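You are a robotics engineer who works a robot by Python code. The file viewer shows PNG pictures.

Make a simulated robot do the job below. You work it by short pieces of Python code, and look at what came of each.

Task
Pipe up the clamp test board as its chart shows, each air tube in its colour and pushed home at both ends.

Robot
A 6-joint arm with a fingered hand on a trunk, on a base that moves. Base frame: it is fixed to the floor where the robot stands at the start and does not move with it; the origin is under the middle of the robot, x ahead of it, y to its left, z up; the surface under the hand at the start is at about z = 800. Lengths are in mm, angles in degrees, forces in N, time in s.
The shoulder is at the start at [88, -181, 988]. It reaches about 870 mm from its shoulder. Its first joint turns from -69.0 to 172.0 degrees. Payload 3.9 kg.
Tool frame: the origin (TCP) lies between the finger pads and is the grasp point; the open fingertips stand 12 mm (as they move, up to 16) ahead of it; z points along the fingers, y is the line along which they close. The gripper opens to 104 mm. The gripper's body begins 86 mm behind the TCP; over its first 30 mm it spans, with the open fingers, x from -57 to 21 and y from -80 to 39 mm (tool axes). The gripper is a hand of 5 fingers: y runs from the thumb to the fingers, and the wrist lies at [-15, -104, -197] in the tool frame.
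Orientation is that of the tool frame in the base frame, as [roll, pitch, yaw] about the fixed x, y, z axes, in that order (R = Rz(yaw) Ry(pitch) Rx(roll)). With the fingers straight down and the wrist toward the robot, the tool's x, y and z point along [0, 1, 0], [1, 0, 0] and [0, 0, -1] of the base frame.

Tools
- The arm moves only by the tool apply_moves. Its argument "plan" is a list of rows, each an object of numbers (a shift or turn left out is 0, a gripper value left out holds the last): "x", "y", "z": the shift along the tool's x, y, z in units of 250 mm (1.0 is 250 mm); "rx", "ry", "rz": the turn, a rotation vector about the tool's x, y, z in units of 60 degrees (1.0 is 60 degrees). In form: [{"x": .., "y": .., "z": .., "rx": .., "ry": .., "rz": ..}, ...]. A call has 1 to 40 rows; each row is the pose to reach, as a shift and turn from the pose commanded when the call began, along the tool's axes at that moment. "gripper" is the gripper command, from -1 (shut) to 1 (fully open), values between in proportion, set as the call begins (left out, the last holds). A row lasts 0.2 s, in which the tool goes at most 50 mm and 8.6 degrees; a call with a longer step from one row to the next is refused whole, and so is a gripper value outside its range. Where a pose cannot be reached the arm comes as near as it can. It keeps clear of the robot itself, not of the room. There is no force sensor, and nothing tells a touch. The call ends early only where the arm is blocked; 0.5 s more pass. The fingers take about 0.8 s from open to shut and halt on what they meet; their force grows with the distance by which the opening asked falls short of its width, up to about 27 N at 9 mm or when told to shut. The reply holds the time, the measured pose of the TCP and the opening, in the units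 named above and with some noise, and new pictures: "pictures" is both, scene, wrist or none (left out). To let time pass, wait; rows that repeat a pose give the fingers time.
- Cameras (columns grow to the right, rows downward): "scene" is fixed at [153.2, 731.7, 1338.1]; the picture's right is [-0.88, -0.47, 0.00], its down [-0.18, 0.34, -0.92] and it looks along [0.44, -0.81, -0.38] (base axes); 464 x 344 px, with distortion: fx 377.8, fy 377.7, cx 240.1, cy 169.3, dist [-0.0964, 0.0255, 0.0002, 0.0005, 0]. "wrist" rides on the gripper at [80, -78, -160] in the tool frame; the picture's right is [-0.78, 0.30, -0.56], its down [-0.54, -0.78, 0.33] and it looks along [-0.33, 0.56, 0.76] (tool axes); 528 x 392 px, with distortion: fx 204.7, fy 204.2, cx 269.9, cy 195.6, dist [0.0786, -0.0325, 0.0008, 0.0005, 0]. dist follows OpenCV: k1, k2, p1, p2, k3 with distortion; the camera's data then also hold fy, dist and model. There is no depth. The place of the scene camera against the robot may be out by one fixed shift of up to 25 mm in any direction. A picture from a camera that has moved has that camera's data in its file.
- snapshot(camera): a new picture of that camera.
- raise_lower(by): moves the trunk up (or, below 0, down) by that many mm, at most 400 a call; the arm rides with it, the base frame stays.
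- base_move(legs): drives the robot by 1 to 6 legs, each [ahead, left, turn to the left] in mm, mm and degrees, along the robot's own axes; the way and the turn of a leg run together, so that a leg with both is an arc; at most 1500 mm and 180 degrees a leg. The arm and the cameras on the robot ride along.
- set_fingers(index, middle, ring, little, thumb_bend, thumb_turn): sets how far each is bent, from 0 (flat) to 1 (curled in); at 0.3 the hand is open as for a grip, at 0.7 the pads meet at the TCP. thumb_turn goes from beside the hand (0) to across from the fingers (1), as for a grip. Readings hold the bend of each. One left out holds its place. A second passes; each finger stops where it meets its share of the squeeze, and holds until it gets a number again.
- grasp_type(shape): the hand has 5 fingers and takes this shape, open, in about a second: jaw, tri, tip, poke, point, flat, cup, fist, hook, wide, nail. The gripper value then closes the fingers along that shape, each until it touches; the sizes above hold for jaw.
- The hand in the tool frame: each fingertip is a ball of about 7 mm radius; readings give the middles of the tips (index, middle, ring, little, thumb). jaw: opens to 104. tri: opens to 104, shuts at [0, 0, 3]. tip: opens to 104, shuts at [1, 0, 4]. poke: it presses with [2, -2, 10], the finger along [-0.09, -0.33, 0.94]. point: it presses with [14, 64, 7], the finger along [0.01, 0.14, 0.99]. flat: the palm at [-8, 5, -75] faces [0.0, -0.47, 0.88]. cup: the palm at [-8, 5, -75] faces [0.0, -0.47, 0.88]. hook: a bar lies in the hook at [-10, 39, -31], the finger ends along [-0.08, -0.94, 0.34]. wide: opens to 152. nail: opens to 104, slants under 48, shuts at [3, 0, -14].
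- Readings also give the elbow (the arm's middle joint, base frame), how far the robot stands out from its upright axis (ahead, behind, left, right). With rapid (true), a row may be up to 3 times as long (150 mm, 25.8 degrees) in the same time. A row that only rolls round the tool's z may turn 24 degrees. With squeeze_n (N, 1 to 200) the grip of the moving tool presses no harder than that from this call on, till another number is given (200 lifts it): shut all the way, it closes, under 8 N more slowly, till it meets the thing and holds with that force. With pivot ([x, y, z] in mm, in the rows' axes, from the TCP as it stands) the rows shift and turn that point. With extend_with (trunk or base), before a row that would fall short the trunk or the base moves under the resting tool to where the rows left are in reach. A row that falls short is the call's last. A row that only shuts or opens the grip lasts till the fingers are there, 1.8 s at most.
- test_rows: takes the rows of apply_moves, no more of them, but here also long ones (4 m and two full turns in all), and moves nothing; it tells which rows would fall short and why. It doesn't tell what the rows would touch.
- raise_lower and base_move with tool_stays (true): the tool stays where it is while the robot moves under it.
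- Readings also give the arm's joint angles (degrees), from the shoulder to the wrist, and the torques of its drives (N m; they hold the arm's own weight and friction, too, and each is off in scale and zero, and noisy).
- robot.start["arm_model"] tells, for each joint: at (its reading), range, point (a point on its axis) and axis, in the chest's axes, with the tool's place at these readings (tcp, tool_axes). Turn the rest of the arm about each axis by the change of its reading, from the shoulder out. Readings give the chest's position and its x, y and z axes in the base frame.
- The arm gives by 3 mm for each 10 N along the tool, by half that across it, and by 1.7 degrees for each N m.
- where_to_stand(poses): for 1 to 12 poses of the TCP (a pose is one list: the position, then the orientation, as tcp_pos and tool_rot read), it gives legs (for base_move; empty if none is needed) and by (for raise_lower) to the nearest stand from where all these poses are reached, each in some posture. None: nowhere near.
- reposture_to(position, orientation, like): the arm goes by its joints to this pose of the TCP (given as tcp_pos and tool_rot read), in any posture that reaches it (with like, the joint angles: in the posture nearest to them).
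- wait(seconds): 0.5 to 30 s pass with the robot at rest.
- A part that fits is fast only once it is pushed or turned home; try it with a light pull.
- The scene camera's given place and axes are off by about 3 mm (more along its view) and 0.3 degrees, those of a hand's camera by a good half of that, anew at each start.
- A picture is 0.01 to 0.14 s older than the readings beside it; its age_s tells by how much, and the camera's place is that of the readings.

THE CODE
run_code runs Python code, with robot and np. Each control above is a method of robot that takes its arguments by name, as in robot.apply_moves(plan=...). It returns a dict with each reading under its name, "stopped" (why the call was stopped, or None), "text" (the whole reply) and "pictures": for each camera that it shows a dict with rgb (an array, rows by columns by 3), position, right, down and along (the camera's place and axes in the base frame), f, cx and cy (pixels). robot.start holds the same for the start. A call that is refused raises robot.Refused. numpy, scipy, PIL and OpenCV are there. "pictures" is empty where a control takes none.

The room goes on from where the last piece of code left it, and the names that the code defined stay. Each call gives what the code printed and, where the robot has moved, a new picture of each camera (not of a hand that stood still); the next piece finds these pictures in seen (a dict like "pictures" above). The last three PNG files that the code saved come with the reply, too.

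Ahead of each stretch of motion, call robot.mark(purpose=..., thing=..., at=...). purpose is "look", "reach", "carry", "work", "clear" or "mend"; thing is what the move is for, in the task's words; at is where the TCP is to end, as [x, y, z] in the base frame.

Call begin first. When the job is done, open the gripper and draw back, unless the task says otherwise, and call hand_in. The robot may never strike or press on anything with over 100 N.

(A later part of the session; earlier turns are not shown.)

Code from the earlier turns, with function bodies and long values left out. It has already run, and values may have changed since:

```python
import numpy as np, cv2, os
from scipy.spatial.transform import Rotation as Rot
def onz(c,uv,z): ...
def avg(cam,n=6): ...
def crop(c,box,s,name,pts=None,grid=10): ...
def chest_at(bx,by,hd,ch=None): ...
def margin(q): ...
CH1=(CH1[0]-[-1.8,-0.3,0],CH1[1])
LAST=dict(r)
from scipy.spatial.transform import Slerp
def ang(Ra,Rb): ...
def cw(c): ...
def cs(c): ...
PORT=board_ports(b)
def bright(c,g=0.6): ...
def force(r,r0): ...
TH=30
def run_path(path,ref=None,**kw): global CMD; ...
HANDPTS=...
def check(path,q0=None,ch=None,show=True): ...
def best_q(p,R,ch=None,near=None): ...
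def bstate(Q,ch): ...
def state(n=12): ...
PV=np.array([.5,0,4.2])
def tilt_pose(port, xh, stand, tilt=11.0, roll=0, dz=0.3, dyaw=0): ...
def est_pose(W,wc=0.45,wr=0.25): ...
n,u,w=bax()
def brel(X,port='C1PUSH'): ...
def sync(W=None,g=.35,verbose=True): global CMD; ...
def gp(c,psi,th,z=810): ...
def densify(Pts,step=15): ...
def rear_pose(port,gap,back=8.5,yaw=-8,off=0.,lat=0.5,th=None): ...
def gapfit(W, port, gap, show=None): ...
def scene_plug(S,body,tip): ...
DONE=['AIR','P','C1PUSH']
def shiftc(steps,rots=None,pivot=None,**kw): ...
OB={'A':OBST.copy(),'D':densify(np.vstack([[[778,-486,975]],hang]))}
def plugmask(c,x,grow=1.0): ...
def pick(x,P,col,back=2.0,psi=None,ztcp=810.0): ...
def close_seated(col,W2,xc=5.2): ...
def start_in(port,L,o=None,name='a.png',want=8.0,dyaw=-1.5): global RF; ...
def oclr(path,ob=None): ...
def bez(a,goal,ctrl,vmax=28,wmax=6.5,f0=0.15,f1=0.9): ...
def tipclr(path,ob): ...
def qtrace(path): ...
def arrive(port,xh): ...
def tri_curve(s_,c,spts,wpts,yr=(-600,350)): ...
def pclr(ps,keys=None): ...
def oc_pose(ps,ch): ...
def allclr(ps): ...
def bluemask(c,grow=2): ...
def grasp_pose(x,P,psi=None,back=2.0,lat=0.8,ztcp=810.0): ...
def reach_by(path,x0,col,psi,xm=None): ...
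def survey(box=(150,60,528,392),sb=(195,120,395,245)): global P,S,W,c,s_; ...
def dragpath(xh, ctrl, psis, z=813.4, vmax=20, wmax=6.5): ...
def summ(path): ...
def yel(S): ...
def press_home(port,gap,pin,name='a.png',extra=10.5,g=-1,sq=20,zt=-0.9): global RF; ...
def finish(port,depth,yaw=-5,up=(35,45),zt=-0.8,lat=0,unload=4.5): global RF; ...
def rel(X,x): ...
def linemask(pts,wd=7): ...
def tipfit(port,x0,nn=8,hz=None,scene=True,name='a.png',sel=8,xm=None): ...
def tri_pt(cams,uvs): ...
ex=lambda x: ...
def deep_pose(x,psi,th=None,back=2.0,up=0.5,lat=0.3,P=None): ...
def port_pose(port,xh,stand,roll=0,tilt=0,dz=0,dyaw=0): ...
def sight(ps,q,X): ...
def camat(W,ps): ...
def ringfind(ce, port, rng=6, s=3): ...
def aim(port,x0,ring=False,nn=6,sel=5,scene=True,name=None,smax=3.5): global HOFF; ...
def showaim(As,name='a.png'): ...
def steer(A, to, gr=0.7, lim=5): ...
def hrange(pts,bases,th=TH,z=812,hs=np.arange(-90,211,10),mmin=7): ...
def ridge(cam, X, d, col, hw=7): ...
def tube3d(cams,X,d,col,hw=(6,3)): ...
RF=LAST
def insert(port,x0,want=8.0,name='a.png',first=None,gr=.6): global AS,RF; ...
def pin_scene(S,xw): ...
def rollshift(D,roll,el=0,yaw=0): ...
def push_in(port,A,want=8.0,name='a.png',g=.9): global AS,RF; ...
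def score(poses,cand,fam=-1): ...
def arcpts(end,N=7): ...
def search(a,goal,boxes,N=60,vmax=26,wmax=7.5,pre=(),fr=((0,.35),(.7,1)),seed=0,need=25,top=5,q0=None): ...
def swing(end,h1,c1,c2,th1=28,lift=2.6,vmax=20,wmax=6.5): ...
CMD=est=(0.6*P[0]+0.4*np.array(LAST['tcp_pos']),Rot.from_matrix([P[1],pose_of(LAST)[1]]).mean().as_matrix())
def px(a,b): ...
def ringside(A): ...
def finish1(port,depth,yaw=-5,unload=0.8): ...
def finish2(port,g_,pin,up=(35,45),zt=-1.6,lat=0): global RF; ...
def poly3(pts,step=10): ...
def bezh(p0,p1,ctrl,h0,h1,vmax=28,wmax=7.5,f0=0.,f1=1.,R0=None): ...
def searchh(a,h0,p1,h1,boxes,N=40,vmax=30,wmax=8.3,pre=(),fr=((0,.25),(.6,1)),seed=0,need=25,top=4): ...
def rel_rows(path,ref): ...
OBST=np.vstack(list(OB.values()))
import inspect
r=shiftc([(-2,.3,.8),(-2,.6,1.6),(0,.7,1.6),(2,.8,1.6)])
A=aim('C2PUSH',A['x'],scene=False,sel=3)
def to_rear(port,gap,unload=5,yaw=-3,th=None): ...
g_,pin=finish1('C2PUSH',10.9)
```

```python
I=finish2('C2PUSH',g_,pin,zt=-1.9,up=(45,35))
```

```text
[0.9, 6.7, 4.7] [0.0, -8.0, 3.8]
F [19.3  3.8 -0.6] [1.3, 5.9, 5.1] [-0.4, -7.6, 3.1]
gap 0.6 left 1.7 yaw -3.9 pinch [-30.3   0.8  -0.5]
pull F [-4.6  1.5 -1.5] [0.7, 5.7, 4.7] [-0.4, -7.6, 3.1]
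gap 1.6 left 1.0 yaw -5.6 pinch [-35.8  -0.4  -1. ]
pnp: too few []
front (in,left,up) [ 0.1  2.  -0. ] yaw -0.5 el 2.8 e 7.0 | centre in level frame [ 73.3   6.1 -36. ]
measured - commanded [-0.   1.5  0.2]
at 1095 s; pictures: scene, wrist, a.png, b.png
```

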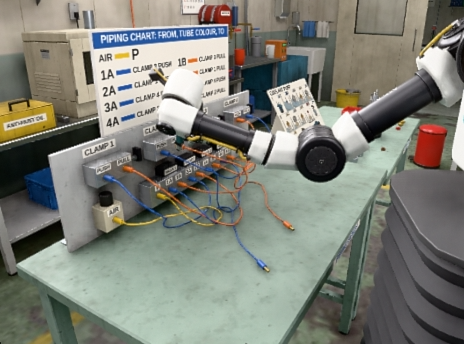

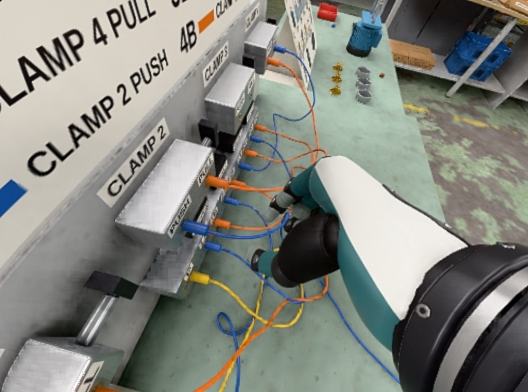

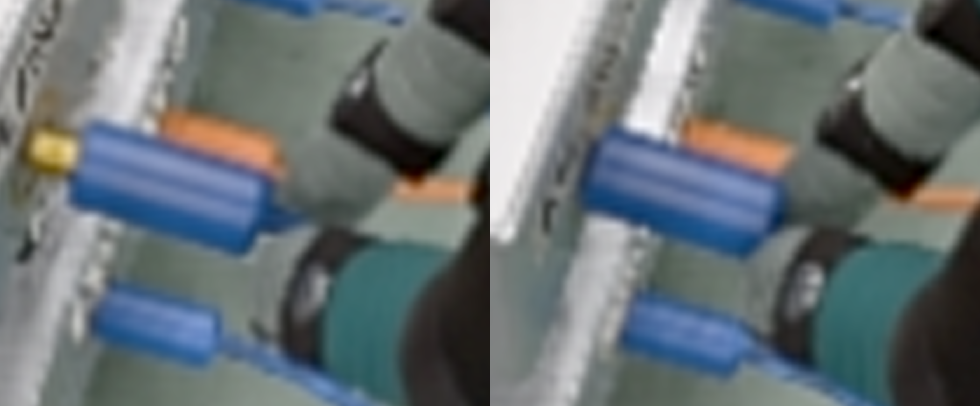

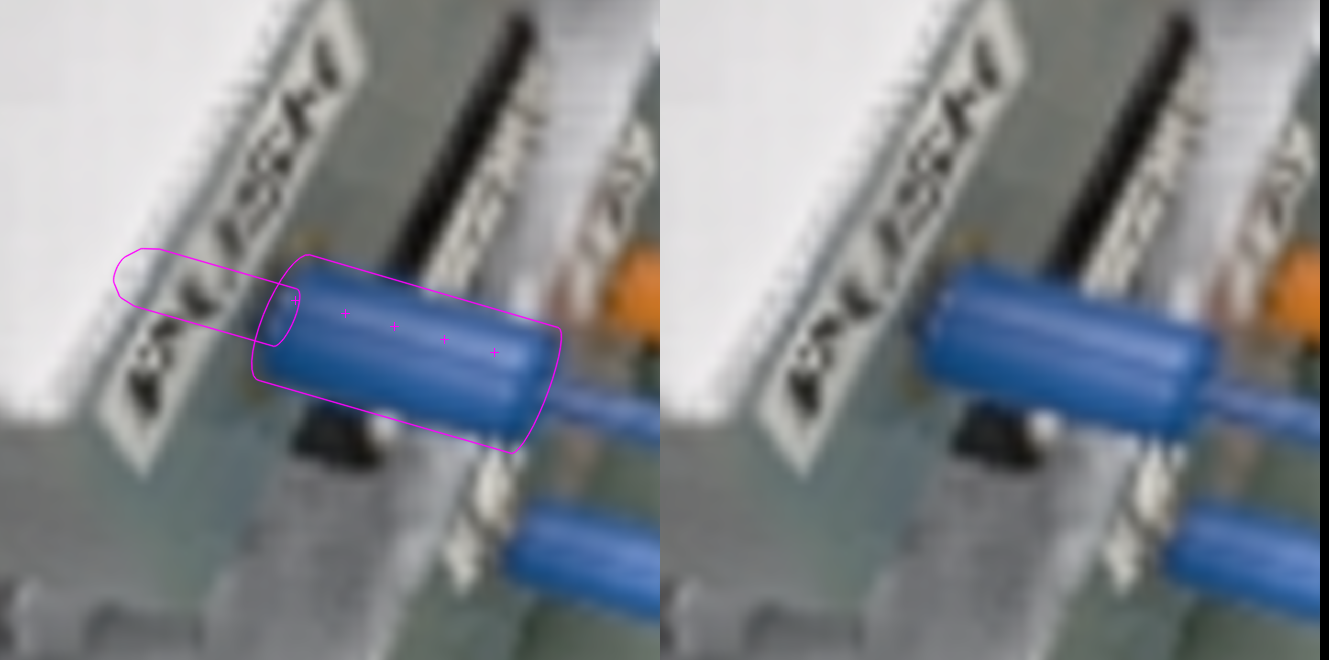

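```python
S=cs(avg('scene',30));W,P=state(20)
crop(bright(S,.9),(130,135,310,285),10,'s.png',None,10)
crop(bright(cw(W),.9),(150,90,420,392),6,'w.png',None,20)
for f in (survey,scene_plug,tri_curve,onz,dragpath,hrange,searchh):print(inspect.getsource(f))
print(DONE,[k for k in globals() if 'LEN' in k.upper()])
```

```text
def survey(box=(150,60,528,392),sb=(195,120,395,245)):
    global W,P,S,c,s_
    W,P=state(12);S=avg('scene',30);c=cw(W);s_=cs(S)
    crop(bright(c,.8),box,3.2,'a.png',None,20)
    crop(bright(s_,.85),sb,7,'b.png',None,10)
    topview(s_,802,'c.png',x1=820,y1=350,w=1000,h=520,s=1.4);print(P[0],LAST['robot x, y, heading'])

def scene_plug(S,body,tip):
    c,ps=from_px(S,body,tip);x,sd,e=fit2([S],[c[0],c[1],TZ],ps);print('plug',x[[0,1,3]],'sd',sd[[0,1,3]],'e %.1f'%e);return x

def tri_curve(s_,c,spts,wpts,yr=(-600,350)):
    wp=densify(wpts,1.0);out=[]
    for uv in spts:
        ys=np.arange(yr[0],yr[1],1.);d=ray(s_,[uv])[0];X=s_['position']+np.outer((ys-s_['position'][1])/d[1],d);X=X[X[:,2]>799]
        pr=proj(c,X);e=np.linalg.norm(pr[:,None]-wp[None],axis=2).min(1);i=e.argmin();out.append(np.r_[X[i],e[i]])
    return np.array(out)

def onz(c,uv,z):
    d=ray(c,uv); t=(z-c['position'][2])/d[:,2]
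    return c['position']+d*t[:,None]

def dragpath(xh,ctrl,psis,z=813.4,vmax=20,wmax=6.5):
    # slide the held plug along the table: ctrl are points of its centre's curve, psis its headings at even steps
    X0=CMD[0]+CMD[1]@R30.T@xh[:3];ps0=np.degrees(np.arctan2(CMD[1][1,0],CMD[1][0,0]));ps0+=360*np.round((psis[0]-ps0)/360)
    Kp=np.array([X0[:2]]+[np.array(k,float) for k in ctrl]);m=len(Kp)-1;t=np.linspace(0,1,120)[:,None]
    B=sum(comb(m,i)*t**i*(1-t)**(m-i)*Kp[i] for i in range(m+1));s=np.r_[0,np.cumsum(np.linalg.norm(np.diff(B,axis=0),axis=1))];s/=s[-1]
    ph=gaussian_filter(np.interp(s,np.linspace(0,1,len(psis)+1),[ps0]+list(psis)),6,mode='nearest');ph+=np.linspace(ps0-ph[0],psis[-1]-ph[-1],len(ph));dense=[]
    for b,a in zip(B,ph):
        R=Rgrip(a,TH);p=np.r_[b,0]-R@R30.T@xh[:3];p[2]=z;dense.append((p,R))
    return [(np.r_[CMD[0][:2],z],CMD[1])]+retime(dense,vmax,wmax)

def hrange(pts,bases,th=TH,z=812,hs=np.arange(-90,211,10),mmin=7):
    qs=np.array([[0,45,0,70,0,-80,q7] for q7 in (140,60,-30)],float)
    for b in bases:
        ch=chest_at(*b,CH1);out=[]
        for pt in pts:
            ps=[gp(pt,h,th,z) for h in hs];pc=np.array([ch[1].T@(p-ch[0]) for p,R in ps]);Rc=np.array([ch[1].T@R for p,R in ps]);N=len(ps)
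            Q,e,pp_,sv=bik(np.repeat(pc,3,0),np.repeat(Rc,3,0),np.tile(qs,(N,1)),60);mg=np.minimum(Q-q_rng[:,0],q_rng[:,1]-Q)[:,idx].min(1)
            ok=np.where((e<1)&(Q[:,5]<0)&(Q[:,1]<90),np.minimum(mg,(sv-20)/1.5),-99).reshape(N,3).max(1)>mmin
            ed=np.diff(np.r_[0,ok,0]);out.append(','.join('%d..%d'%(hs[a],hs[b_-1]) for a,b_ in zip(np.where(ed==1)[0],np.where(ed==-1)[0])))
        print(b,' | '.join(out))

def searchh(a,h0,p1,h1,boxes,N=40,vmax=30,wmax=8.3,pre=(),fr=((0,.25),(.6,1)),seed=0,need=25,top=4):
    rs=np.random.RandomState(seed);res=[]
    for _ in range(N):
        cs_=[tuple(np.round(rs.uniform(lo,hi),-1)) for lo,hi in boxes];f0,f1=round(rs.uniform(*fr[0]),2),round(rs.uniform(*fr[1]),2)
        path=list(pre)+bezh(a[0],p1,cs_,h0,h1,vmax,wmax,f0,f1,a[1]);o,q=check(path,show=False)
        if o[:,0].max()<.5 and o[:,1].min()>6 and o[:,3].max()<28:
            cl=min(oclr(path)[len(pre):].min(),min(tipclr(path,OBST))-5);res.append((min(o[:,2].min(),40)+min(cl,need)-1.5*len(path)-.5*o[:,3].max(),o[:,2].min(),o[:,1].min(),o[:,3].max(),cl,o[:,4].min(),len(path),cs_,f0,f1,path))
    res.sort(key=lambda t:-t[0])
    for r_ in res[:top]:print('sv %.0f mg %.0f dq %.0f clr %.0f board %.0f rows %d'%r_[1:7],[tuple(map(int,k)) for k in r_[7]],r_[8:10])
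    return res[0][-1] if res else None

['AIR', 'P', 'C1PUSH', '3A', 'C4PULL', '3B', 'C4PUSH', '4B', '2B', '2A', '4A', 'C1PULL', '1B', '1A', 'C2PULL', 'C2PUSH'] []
at 1095 s; pictures: s.png, w.png
```

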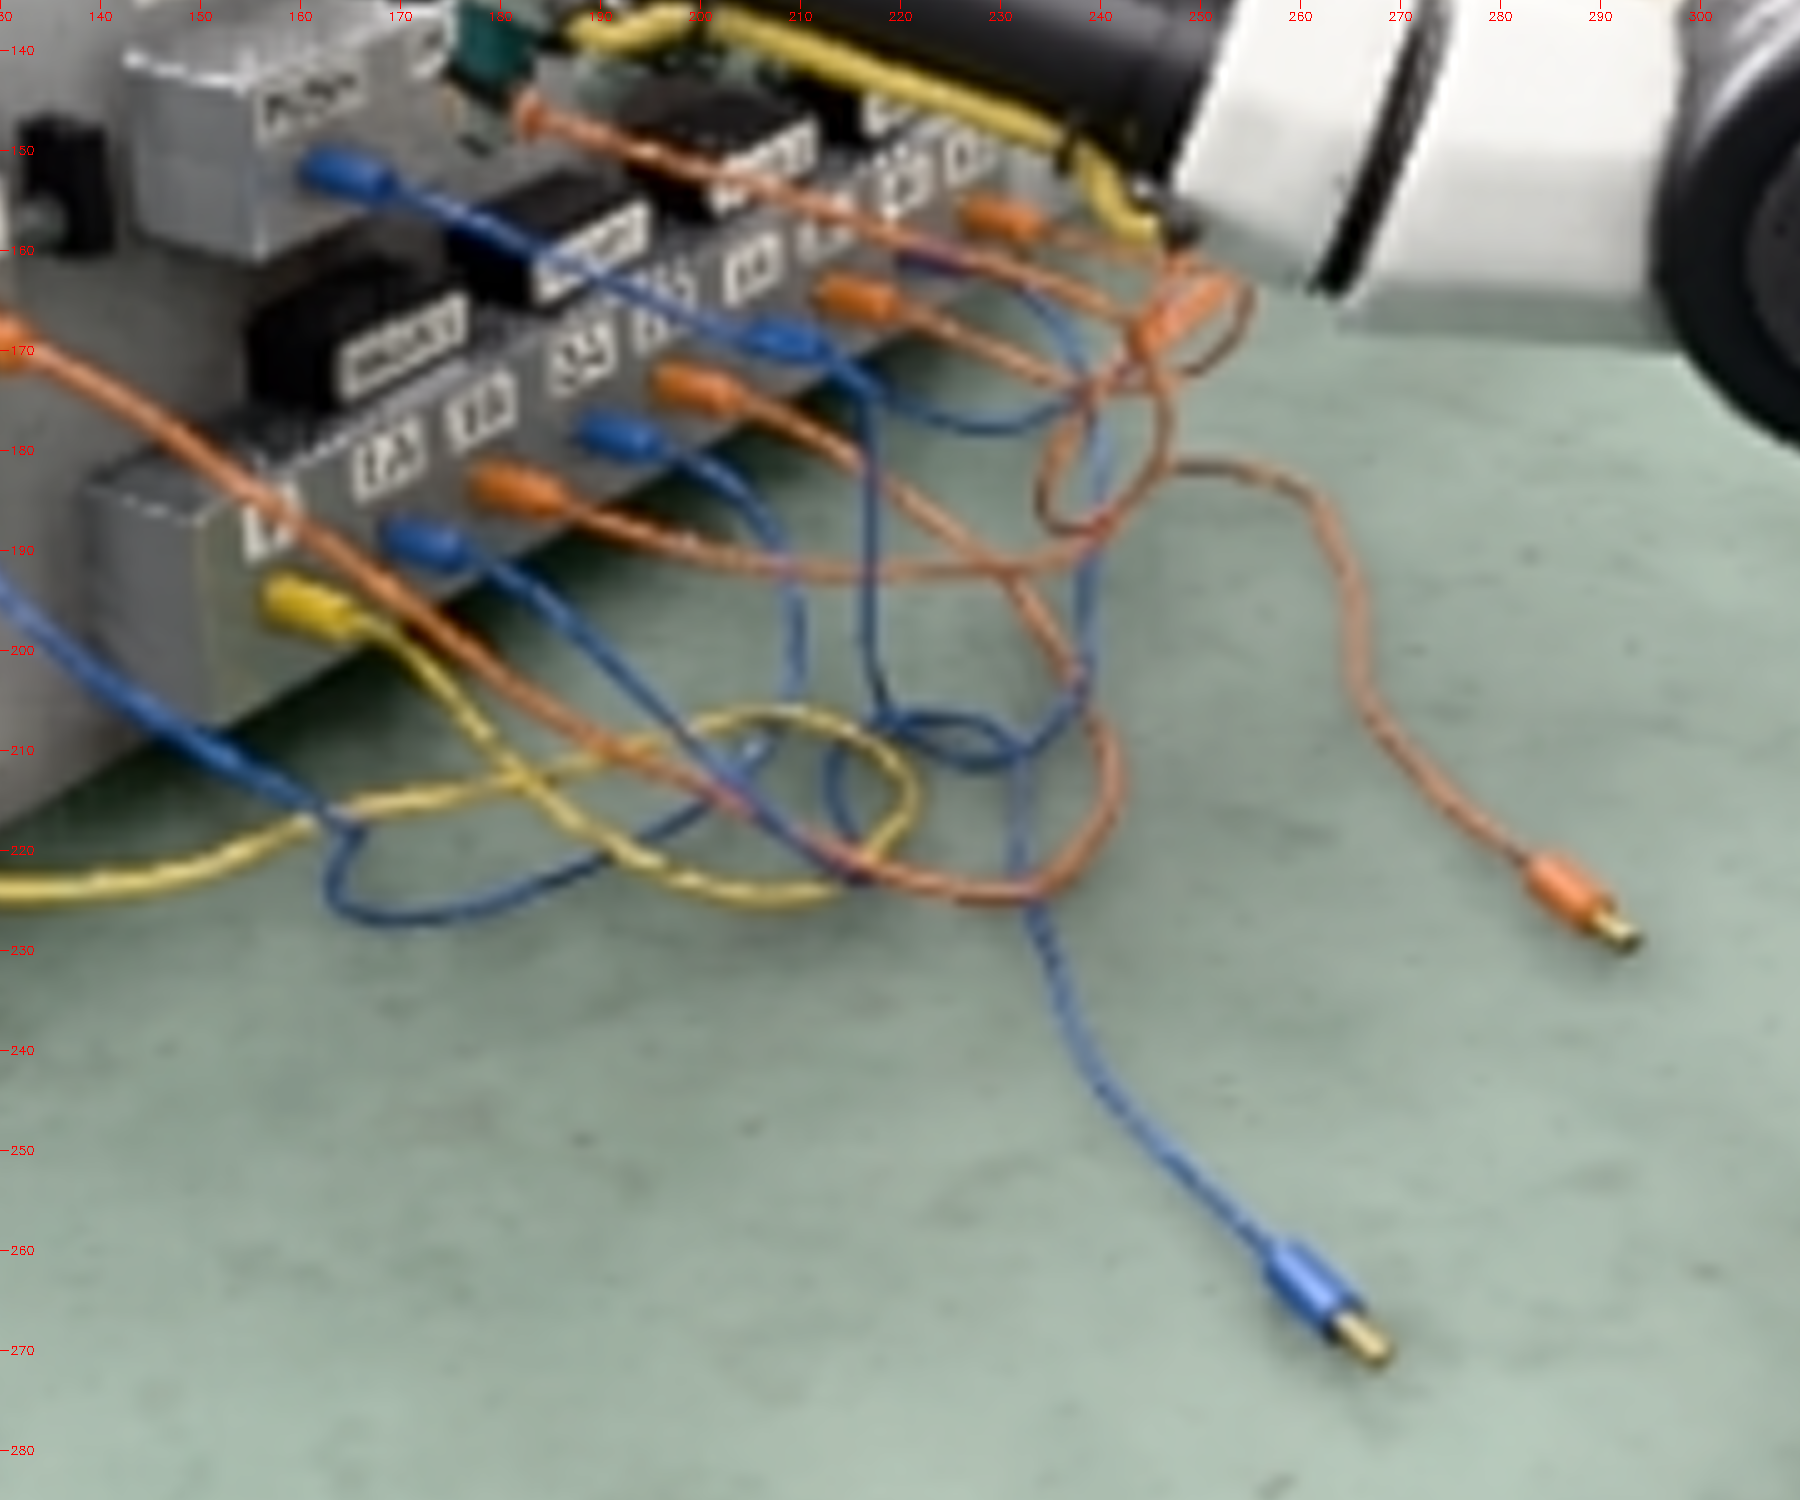

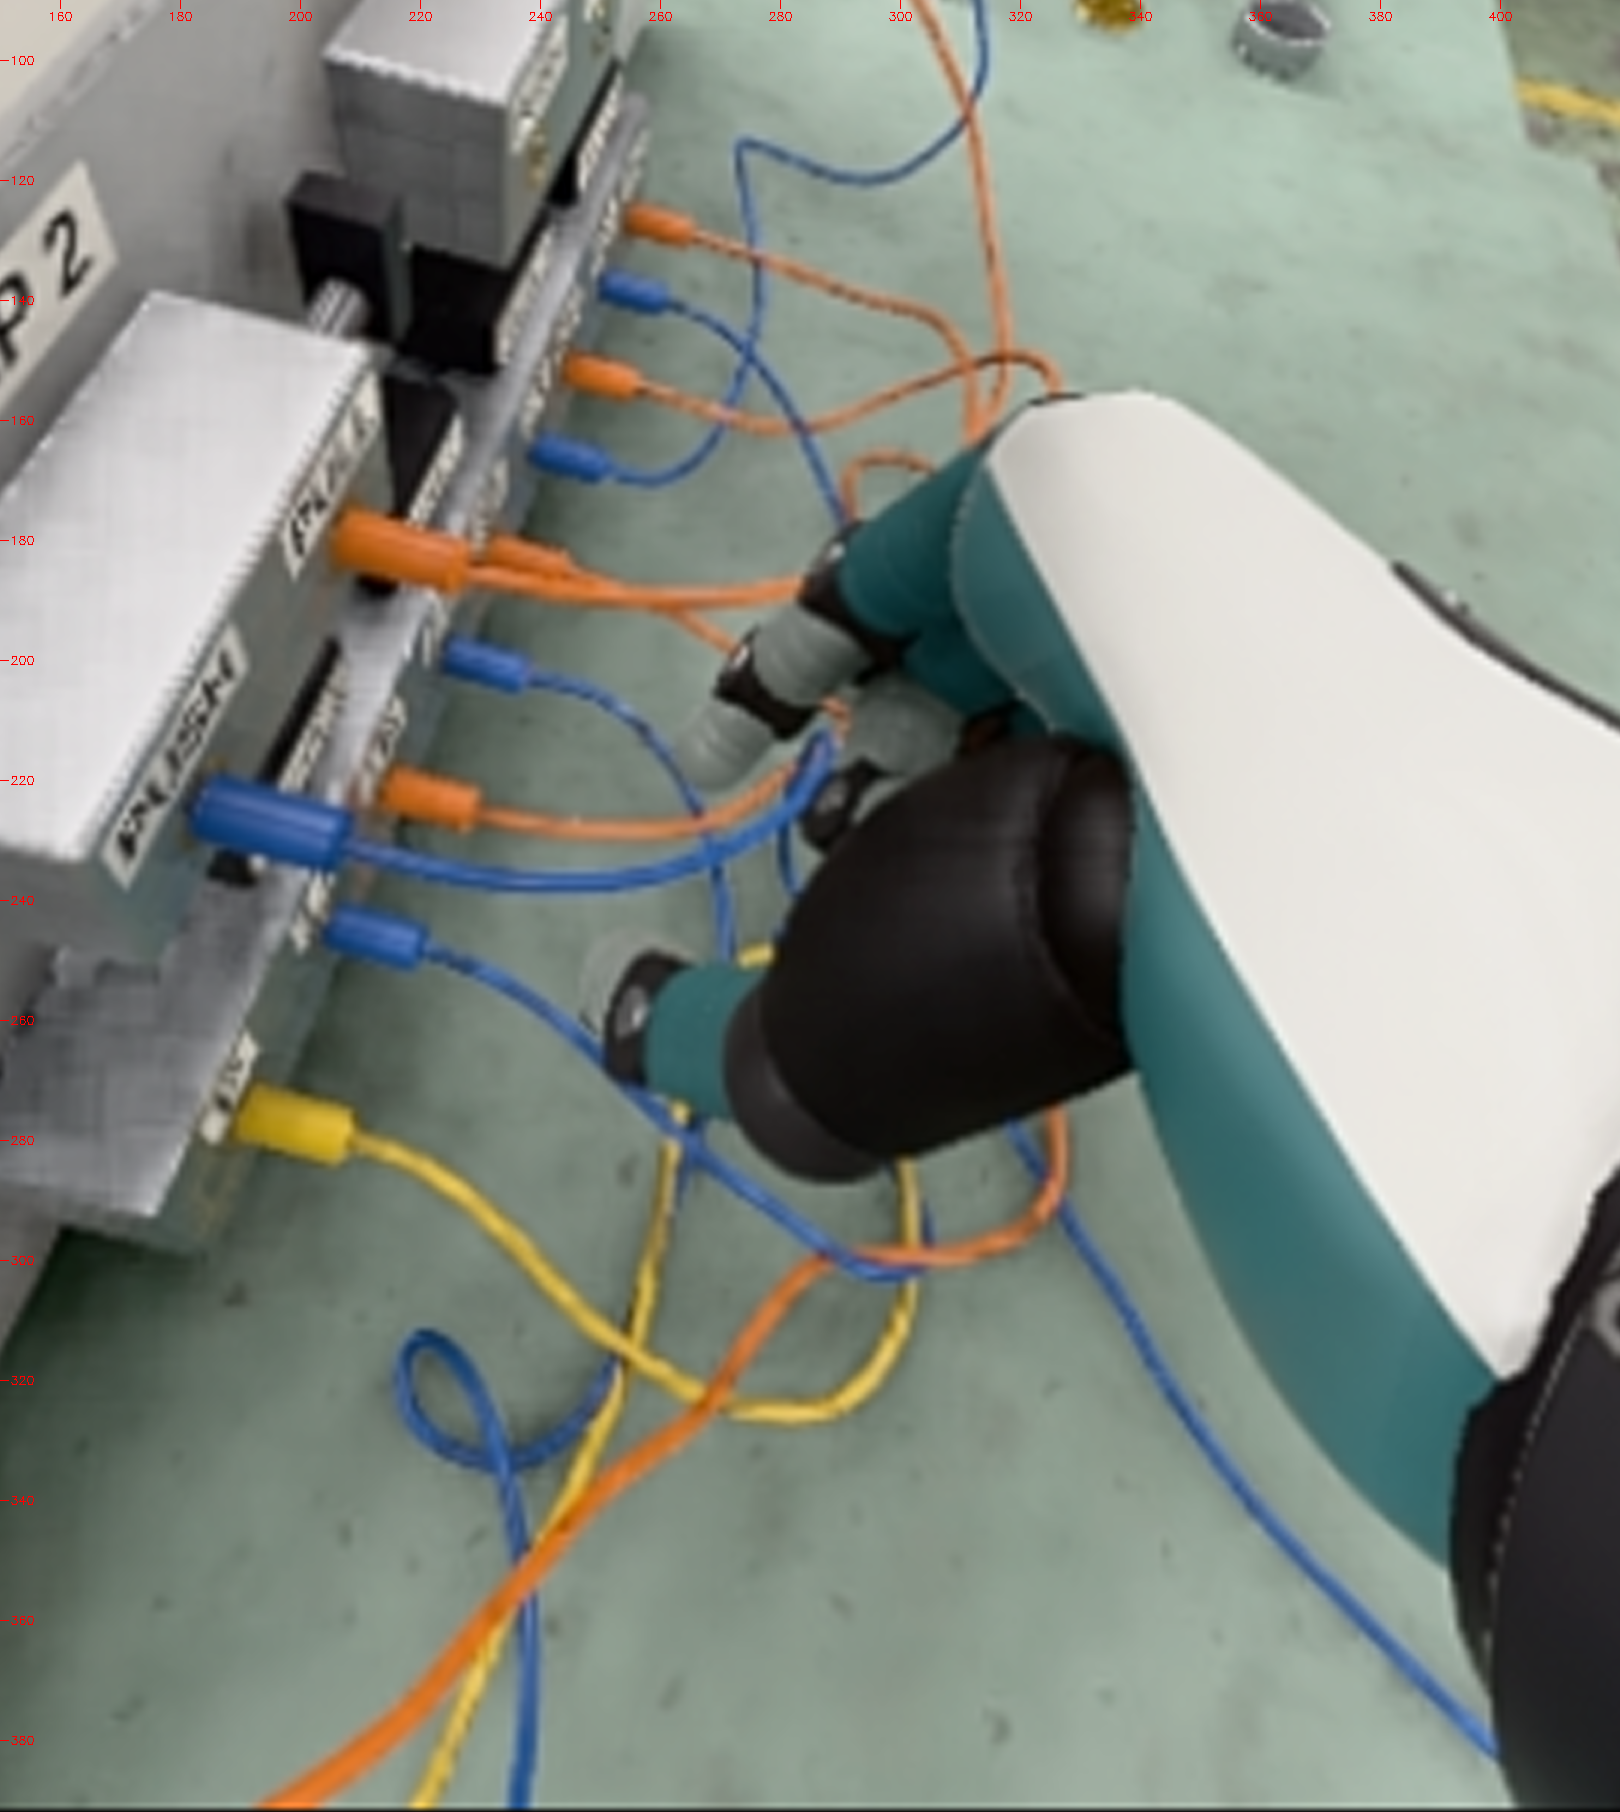

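```python
xB=scene_plug(S,(261.5,263.5),(268.3,270.3));xH=scene_plug(S,(286.5,224),(293.3,228.8))
xd=np.array([1.5,1.5,-1.8,0,0])
def port_poses(port,roll):
    return [tilt_pose(port,xd,20,tilt=0,roll=roll,dz=0),tilt_pose(port,xd,-10,tilt=0,roll=roll,dz=0),rear_pose(port,-8,yaw=-5)]
poses=port_poses('C3PUSH',5)+port_poses('C3PULL',5)+[gp(xB,xB[3],TH),gp(xH,xH[3],TH,825),gp(xH,xH[3]-22,TH,825),gp(xH,xH[3],TH)]
cand=[(x,y,h) for x in (25,) for y in (103,70,40,10,-20,-50) for h in (10,22,34,46)]
sc=score(poses,cand)
for b,s in zip(cand,sc):print(b,s.round(0))
print(LAST['robot x, y, heading'],[ (k,v) for k,v in LAST.items() if 'stands' in k or 'out' in k])
```

```text
plug [440.5  90.6 148.4] sd [0.4 0.4 1. ] e 5.4
plug [454.5 -99.1 147.2] sd [0.6 0.6 1.5] e 8.5
(25, 103, 10) [34. 19. 15. 33. 13. 12. 20. 26. 41. 27.]
(25, 103, 22) [26. 32. 30. 30. 31. 31. 32. 27. 13. 29.]
(25, 103, 34) [ 21.  25.  21.  12.  21.  24.  32. -99. -99.   3.]
(25, 103, 46) [-99. -99. -99. -99. -99. -99.   7. -99. -99. -99.]
(25, 70, 10) [30. 20. 16. 36. 18. 16. 19. 25. 39. 26.]
(25, 70, 22) [25. 31. 28. 28. 34. 31. 30. 31. 20. 34.]
(25, 70, 34) [ 18.  23.  19.  18.  25.  23.  32.  -0. -99.   6.]
(25, 70, 46) [-99. -99.   1. -99. -99. -99.  20. -99. -99. -99.]
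(25, 40, 10) [27. 20. 15. 34. 21. 18. 14. 24. 38. 25.]
(25, 40, 22) [24. 29. 27. 26. 32. 29. 28. 36. 27. 38.]
(25, 40, 34) [ 16.  21.  18.  21.  25.  21.  34.   4. -99.  12.]
(25, 40, 46) [-99.  -1.  11. -99. -99. -99.  27. -99. -99. -99.]
(25, 10, 10) [24. 19. 13. 31. 22. 18. 10. 22. 37. 24.]
(25, 10, 22) [23. 28. 26. 24. 30. 28. 23. 40. 30. 42.]
(25, 10, 34) [14. 20. 17. 18. 22. 19. 35. 13. -0. 19.]
(25, 10, 46) [-10.  11.  10. -99. -99.  -3.  28. -99. -99. -99.]
(25, -20, 10) [21. 17.  9. 28. 23. 18.  6. 21. 36. 23.]
(25, -20, 22) [22. 28. 26. 23. 29. 27. 18. 39. 29. 39.]
(25, -20, 34) [14. 19. 16. 16. 21. 18. 33. 22. 15. 26.]
(25, -20, 46) [ 10.  13.   8. -99.  -9.   9.  30. -99. -99. -99.]
(25, -50, 10) [18. 13.  2. 25. 22. 16.  2. 20. 30. 22.]
(25, -50, 22) [22. 28. 25. 23. 28. 26. 14. 35. 29. 36.]
(25, -50, 34) [13. 18. 16. 14. 19. 17. 28. 29. 24. 31.]
(25, -50, 46) [  7.  11.   7. -99.   8.  10.  32. -99. -99.  -7.]
[25.8, 103.4, 21.9] [("joints allow a turn about the tool's z of", [50.0, -240.0]), ('stands out', [621.0, 310.0, 294.0, 408.0])]
at 1095 s; pictures: none, as the robot has not moved
```

```python
c=cw(W)
spC=[(170,154),(180,158),(190,163),(200,167),(210,171),(216.5,175),(217,185),(217,195),(218,204)]
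wpC=[(208,231),(225,235.5),(245,237),(265,234),(278,227),(286,216),(287,212),(282,220),(281,232),(283,240)]
TC=tri_curve(S,c,spC,wpC);print(TC.round(0))
print(type(OB),{k:len(v) for k,v in OB.items()},OBST.shape)
for k_ in OB:print(k_,np.array(OB[k_])[::max(1,len(OB[k_])//7)].round(0).tolist())
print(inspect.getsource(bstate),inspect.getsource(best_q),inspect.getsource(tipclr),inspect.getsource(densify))
```

```text
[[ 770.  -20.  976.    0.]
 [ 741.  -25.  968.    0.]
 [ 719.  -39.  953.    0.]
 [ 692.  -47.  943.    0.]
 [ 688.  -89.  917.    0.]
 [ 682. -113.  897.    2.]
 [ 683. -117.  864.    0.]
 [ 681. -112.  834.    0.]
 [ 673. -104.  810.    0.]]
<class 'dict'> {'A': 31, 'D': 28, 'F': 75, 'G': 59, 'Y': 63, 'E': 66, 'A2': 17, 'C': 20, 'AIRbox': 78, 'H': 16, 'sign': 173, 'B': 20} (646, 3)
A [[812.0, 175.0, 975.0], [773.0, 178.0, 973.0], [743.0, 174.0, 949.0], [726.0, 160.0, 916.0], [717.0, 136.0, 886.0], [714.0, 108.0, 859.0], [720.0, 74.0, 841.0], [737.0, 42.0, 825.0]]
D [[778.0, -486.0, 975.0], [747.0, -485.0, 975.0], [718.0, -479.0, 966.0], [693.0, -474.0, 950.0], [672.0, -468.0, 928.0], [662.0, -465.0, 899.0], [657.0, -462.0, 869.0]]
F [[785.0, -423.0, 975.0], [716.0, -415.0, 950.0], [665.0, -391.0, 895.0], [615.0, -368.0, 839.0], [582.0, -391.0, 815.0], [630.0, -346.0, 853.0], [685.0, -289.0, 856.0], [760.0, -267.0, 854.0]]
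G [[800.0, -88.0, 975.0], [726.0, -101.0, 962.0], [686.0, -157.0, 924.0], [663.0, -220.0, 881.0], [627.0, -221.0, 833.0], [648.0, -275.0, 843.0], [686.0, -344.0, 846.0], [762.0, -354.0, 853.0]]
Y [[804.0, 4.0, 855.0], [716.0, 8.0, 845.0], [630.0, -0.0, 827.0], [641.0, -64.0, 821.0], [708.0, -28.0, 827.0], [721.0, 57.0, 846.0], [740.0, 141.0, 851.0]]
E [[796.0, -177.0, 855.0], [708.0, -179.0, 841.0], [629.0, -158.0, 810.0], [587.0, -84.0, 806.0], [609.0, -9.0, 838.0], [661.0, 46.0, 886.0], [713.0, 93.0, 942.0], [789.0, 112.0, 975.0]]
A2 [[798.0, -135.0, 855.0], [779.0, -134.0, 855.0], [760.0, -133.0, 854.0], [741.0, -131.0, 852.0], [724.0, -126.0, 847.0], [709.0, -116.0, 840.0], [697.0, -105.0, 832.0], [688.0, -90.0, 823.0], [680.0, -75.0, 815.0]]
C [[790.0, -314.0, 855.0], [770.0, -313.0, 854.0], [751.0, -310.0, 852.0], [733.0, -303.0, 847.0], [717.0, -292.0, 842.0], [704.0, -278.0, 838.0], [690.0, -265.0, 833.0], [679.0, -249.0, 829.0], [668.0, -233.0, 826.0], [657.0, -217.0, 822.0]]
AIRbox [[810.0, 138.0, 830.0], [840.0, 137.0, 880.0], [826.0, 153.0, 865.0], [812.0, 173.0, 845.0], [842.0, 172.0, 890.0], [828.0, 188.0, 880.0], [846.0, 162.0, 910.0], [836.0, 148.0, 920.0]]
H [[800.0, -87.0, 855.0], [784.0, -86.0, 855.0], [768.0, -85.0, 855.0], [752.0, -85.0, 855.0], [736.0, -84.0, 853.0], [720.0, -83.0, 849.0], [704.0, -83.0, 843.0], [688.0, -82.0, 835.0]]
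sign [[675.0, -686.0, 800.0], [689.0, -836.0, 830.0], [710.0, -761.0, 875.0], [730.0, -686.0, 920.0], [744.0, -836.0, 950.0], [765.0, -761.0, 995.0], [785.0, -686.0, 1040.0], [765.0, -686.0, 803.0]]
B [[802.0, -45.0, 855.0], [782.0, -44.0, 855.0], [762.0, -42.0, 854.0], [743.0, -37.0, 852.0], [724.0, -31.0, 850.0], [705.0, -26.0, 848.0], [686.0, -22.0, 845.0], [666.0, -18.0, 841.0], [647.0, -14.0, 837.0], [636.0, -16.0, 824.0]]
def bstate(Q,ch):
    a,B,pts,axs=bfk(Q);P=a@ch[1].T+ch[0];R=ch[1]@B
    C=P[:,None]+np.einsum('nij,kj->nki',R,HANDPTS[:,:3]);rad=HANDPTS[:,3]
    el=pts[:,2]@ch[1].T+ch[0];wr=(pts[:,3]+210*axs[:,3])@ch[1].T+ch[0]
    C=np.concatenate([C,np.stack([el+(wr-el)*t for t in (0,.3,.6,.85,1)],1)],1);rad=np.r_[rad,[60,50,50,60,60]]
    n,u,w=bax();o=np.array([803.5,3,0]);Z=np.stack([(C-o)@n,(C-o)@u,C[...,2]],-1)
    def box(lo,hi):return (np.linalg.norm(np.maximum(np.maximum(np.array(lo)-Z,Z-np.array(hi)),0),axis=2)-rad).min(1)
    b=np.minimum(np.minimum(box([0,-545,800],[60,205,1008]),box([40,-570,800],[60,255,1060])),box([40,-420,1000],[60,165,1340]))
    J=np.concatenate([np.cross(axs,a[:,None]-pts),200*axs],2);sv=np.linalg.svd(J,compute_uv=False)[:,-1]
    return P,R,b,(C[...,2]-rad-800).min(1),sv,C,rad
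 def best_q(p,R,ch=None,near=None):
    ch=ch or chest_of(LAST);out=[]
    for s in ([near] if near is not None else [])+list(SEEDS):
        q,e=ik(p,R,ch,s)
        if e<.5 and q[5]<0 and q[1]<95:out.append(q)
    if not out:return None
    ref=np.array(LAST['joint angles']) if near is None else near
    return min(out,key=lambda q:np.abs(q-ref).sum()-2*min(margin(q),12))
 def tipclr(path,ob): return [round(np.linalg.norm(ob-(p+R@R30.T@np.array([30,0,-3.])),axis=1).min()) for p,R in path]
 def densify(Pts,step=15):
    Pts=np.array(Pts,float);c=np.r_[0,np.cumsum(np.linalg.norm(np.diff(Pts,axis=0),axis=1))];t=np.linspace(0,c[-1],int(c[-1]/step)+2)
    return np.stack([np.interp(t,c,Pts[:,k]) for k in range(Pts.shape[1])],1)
at 1095 s; pictures: none, as the robot has not moved
```

```python
OB['C2']=densify([PORT['C2PUSH'],PORT['C2PUSH']-25*n,(741,-25,968),(712,-45,950),(692,-80,922),(683,-110,895),(683,-117,864),(681,-112,834),(673,-104,810)],10)
OBST=np.vstack([np.array(v) for v in OB.values()])
def clr_at(b,ps):
    ch=chest_at(*b,0,CH1) if False else chest_at(*b,CH1)
    q=best_q(*ps,ch=ch,near=np.array([30,10,0,60,-20,-90,120.]))
    if q is None:return None
    P_,R_,b_,h_,sv_,C_,rad_=bstate(q[None],ch);d=np.linalg.norm(C_[0][:,None]-OBST[None],axis=2)-rad_[:,None];dm=d.min(1)
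    return q.round(0).tolist(),'mg %.0f sv %.0f board %.0f'%(margin(q),sv_[0],b_[0]),{int(i):(round(dm[i]),OBST[d[i].argmin()].round(0).tolist()) for i in np.where(dm<35)[0]},C_[0][-5].round(0)
print(HANDPTS.round(0).tolist())
for b in [(25.8,103.4,21.9),(25,40,20),(25,10,20)]:
    print(b)
    for ps in poses[:6]:print('  ',clr_at(b,ps))
hrange([(440,90),(455,-99),(520,-150),(560,-200),(520,-60)],[(25.8,103.4,21.9),(25,60,18),(25,40,20),(25,10,20)],z=850)
```

```text
[[0.0, 20.0, 4.0, 8.0], [0.0, -20.0, 3.0, 8.0], [3.0, 33.0, -13.0, 9.0], [8.0, 42.0, -38.0, 11.0], [12.0, 20.0, -85.0, 13.0], [-9.0, 28.0, -33.0, 10.0], [-27.0, 25.0, -36.0, 10.0], [-41.0, 17.0, -47.0, 10.0], [-45.0, 10.0, -90.0, 14.0], [5.0, -36.0, -20.0, 10.0], [8.0, -50.0, -60.0, 15.0], [8.0, -45.0, -105.0, 18.0], [-15.0, -50.0, -130.0, 42.0], [80.0, -78.0, -160.0, 20.0], [-15.0, -104.0, -197.0, 55.0]]
(25.8, 103.4, 21.9)
   ([37.0, 27.0, 0.0, 67.0, -16.0, -89.0, 110.0], 'mg 26 sv 85 board 40', {}, array([ 347., -127., 1060.]))
   ([44.0, 26.0, 0.0, 55.0, -18.0, -83.0, 109.0], 'mg 32 sv 74 board 10', {}, array([ 371., -109., 1085.]))
   ([45.0, 23.0, 0.0, 52.0, -27.0, -85.0, 113.0], 'mg 30 sv 72 board 16', {}, array([ 373.,  -93., 1085.]))
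   ([35.0, 35.0, 0.0, 66.0, -8.0, -85.0, 108.0], 'mg 30 sv 77 board 40', {}, array([ 341., -171., 1071.]))
   ([43.0, 32.0, 0.0, 53.0, -12.0, -79.0, 107.0], 'mg 36 sv 66 board 10', {}, array([ 369., -147., 1095.]))
   ([44.0, 30.0, 0.0, 51.0, -21.0, -81.0, 111.0], 'mg 34 sv 66 board 16', {}, array([ 371., -131., 1091.]))
(25, 40, 20)
   ([41.0, 17.0, 0.0, 65.0, -25.0, -90.0, 110.0], 'mg 25 sv 90 board 40', {}, array([ 348., -138., 1059.]))
   ([48.0, 16.0, 0.0, 52.0, -27.0, -84.0, 112.0], 'mg 31 sv 75 board 10', {}, array([ 371., -128., 1087.]))
   ([49.0, 14.0, 0.0, 49.0, -35.0, -86.0, 116.0], 'mg 29 sv 70 board 16', {}, array([ 373., -112., 1091.]))
   ([39.0, 24.0, 0.0, 66.0, -18.0, -88.0, 108.0], 'mg 27 sv 86 board 40', {}, array([ 344., -184., 1062.]))
   ([46.0, 23.0, 0.0, 53.0, -20.0, -82.0, 109.0], 'mg 33 sv 73 board 10', {}, array([ 368., -168., 1088.]))
   ([47.0, 20.0, 0.0, 50.0, -29.0, -84.0, 113.0], 'mg 31 sv 70 board 16', {}, array([ 370., -153., 1088.]))
(25, 10, 20)
   ([43.0, 13.0, 0.0, 64.0, -29.0, -91.0, 111.0], 'mg 24 sv 90 board 40', {}, array([ 349., -147., 1060.]))
   ([49.0, 13.0, 0.0, 52.0, -29.0, -85.0, 113.0], 'mg 30 sv 75 board 10', {}, array([ 371., -139., 1088.]))
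   ([51.0, 11.0, 0.0, 47.0, -37.0, -87.0, 118.0], 'mg 28 sv 69 board 16', {}, array([ 373., -124., 1093.]))
   ([40.0, 21.0, 0.0, 66.0, -21.0, -89.0, 109.0], 'mg 26 sv 89 board 40', {}, array([ 345., -193., 1058.]))
   ([47.0, 20.0, 0.0, 54.0, -23.0, -83.0, 110.0], 'mg 32 sv 75 board 10', {}, array([ 368., -180., 1085.]))
   ([48.0, 17.0, 0.0, 51.0, -31.0, -85.0, 114.0], 'mg 30 sv 72 board 16', {}, array([ 370., -165., 1087.]))
(25.8, 103.4, 21.9) 80..170 | -20..70,140..180 | -20..60,120..170 | -30..60,110..150 | -20..170
(25, 60, 18) 100..170 | -30..-30,10..170 | -30..170 | -30..160 | -30..-20,0..170
(25, 40, 20) 110..170 | 20..170 | -20..170 | -30..160 | -30..-30,20..170
(25, 10, 20) 120..170 | 40..170 | -20..170 | -30..170 | 40..170
at 1095 s; pictures: none, as the robot has not moved
```

```python
THING='blue tube from 1A, free plug'
goal=gp(xB,xB[3],TH,836);print(CMD[0],goal[0],allclr(goal))
path=search(CMD,goal,[((520,-60,950),(660,60,1060)),((500,-100,840),(620,20,920)),((440,-20,840),(540,90,920))],N=70,vmax=30,wmax=8.2,fr=((0,.3),(.75,1)))
print(summ(path));print(robot.test_rows(plan=rel_rows(path,CMD))['text'][:600])
```

```text
[ 718.1  -19.6 1011.9] [442.5  89.3 836.5] ([2.0, 20.0, 0.0, 109.0, 60.0, -85.0, -16.0], 'mg 30 sv 88 board 267 table 25', {})
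sv 71 mg 15 dq 10 clr 30 board 86 rows 21 [(650, 40, 970), (580, -50, 850), (480, 10, 910)] (0.01, 0.99)
sv 72 mg 15 dq 10 clr 32 board 87 rows 21 [(620, 50, 960), (570, -30, 920), (470, 10, 850)] (0.0, 0.98)
sv 65 mg 12 dq 11 clr 35 board 89 rows 22 [(560, -10, 990), (530, -40, 860), (480, 40, 900)] (0.1, 0.98)
sv 75 mg 13 dq 11 clr 35 board 89 rows 22 [(520, 20, 980), (590, 20, 860), (500, 50, 890)] (0.07, 0.99)
sv 65 mg 14 dq 11 clr 35 board 88 rows 22 [(600, 50, 990), (580, -80, 900), (470, 0, 890)] (0.01, 0.96)
rows 21 ikerr 0.0 margin 15 sv 71 dq 10 board 86 table 40 q end [  2.  20.   0. 109.  60. -85. -16.]
obst 38.0 pin 35
True
every row is in reach
fingertips at the last pose, as now bent (base frame): [[451.0, 106.0, 836.0], [466.0, 70.0, 877.0], [480.0, 57.0, 876.0], [491.0, 50.0, 877.0], [430.0, 71.0, 837.0]]
at 1095 s; pictures: scene, wrist
```

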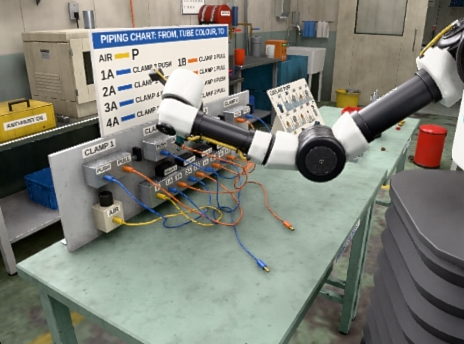

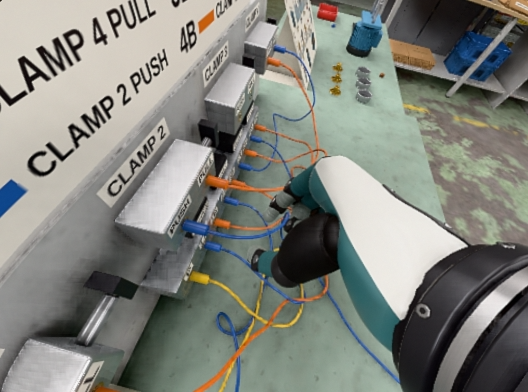

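```python
x,W,P=reach_by(path,xB,'b',xB[3])
crop(bright(cw(W),.9),(0,0,528,392),3,'w.png',None,20)
```

```text
rows 21 ikerr 0.0 margin 15 sv 71 dq 10 board 86 table 40 q end [  2.  20.   0. 109.  60. -85. -16.]
t 1099.5 tcp [440.0, 88.0, 840.4] rot [-179.7, -28.5, 148.4] open 26.6 stopped None
  q [1.6, 19.5, 0.0, 110.1, 59.6, -85.6, -14.6] base [25.8, 103.4, 21.9] trunk [-384.0, 73.0]
  bend [0.6, 0.93, 0.95, 0.96, 0.6, 1.0] tips [[-0.4, 19.6, 4.0], [-8.0, -4.1, -46.9], [-25.1, -8.4, -55.0], [-37.1, -7.5, -62.4], [-0.2, -21.4, 2.5]]
plug [441.9  88.8 806.3 147.3   0. ] e 5.8
measured - commanded [-1.4 -1.2  3.2]
at 1100 s; pictures: scene, wrist, b.png, w.png
```

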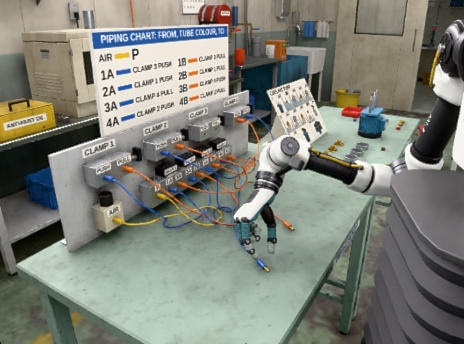

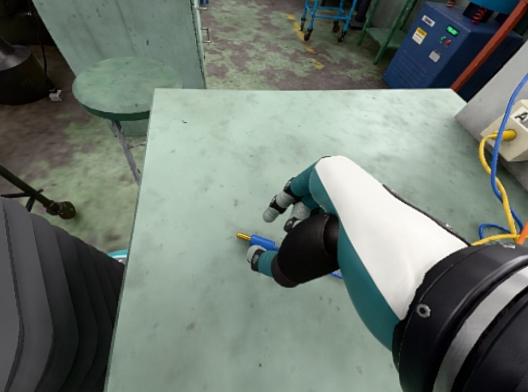

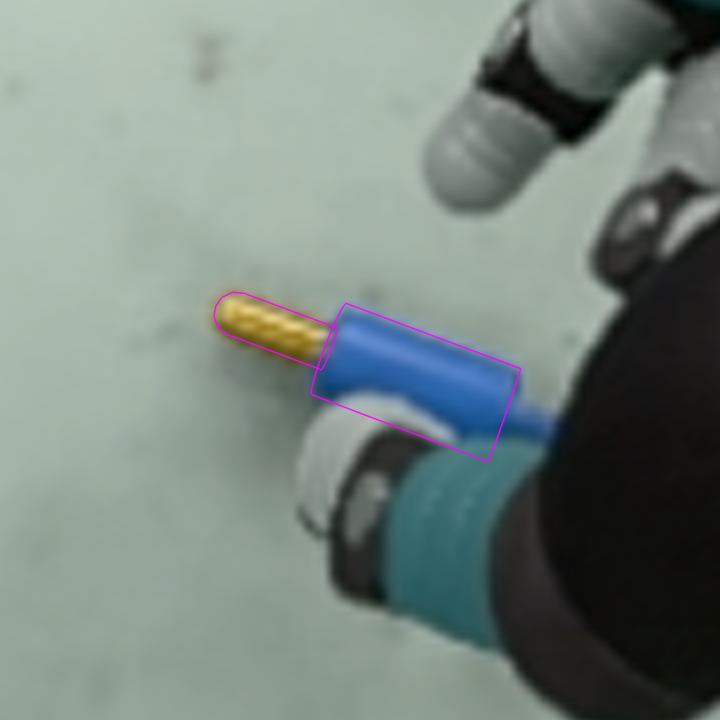

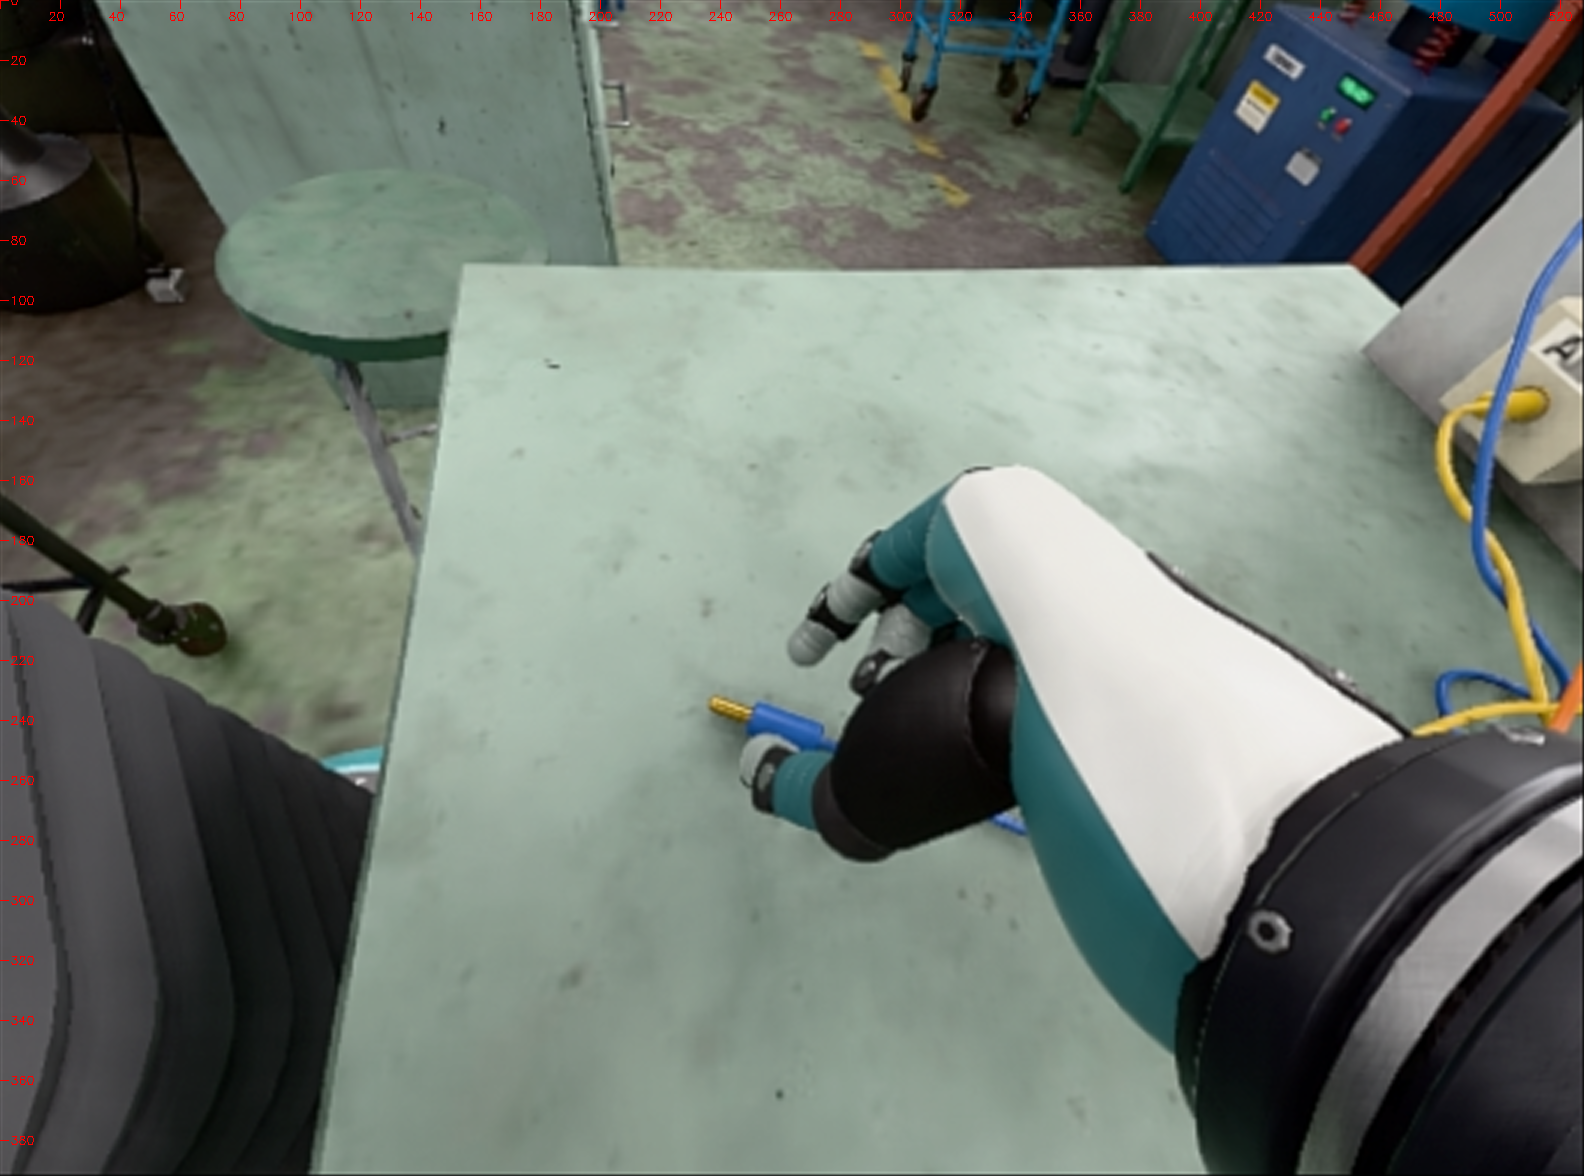

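```python
S0=cs(avg('scene',30));crop(bright(S0,.9),(150,120,310,285),10,'s.png',None,10)
sync(W,g=.7)
xh,W,P=pick(x,P,'b',back=2.7)
```

```text
measured - commanded [-0.9 -0.8  2.1]
in hand [ 6.9  2.2 -5.6  1.5 -0.1] tip [35.8  2.9 -5.7] e 6.3
visw 7.6 z 812.0 811.9844271902663 [-0.2, 8.9, 4.1] [0.9, -11.8, 3.4]
at 1102 s; pictures: scene, wrist, s.png, c.png
```

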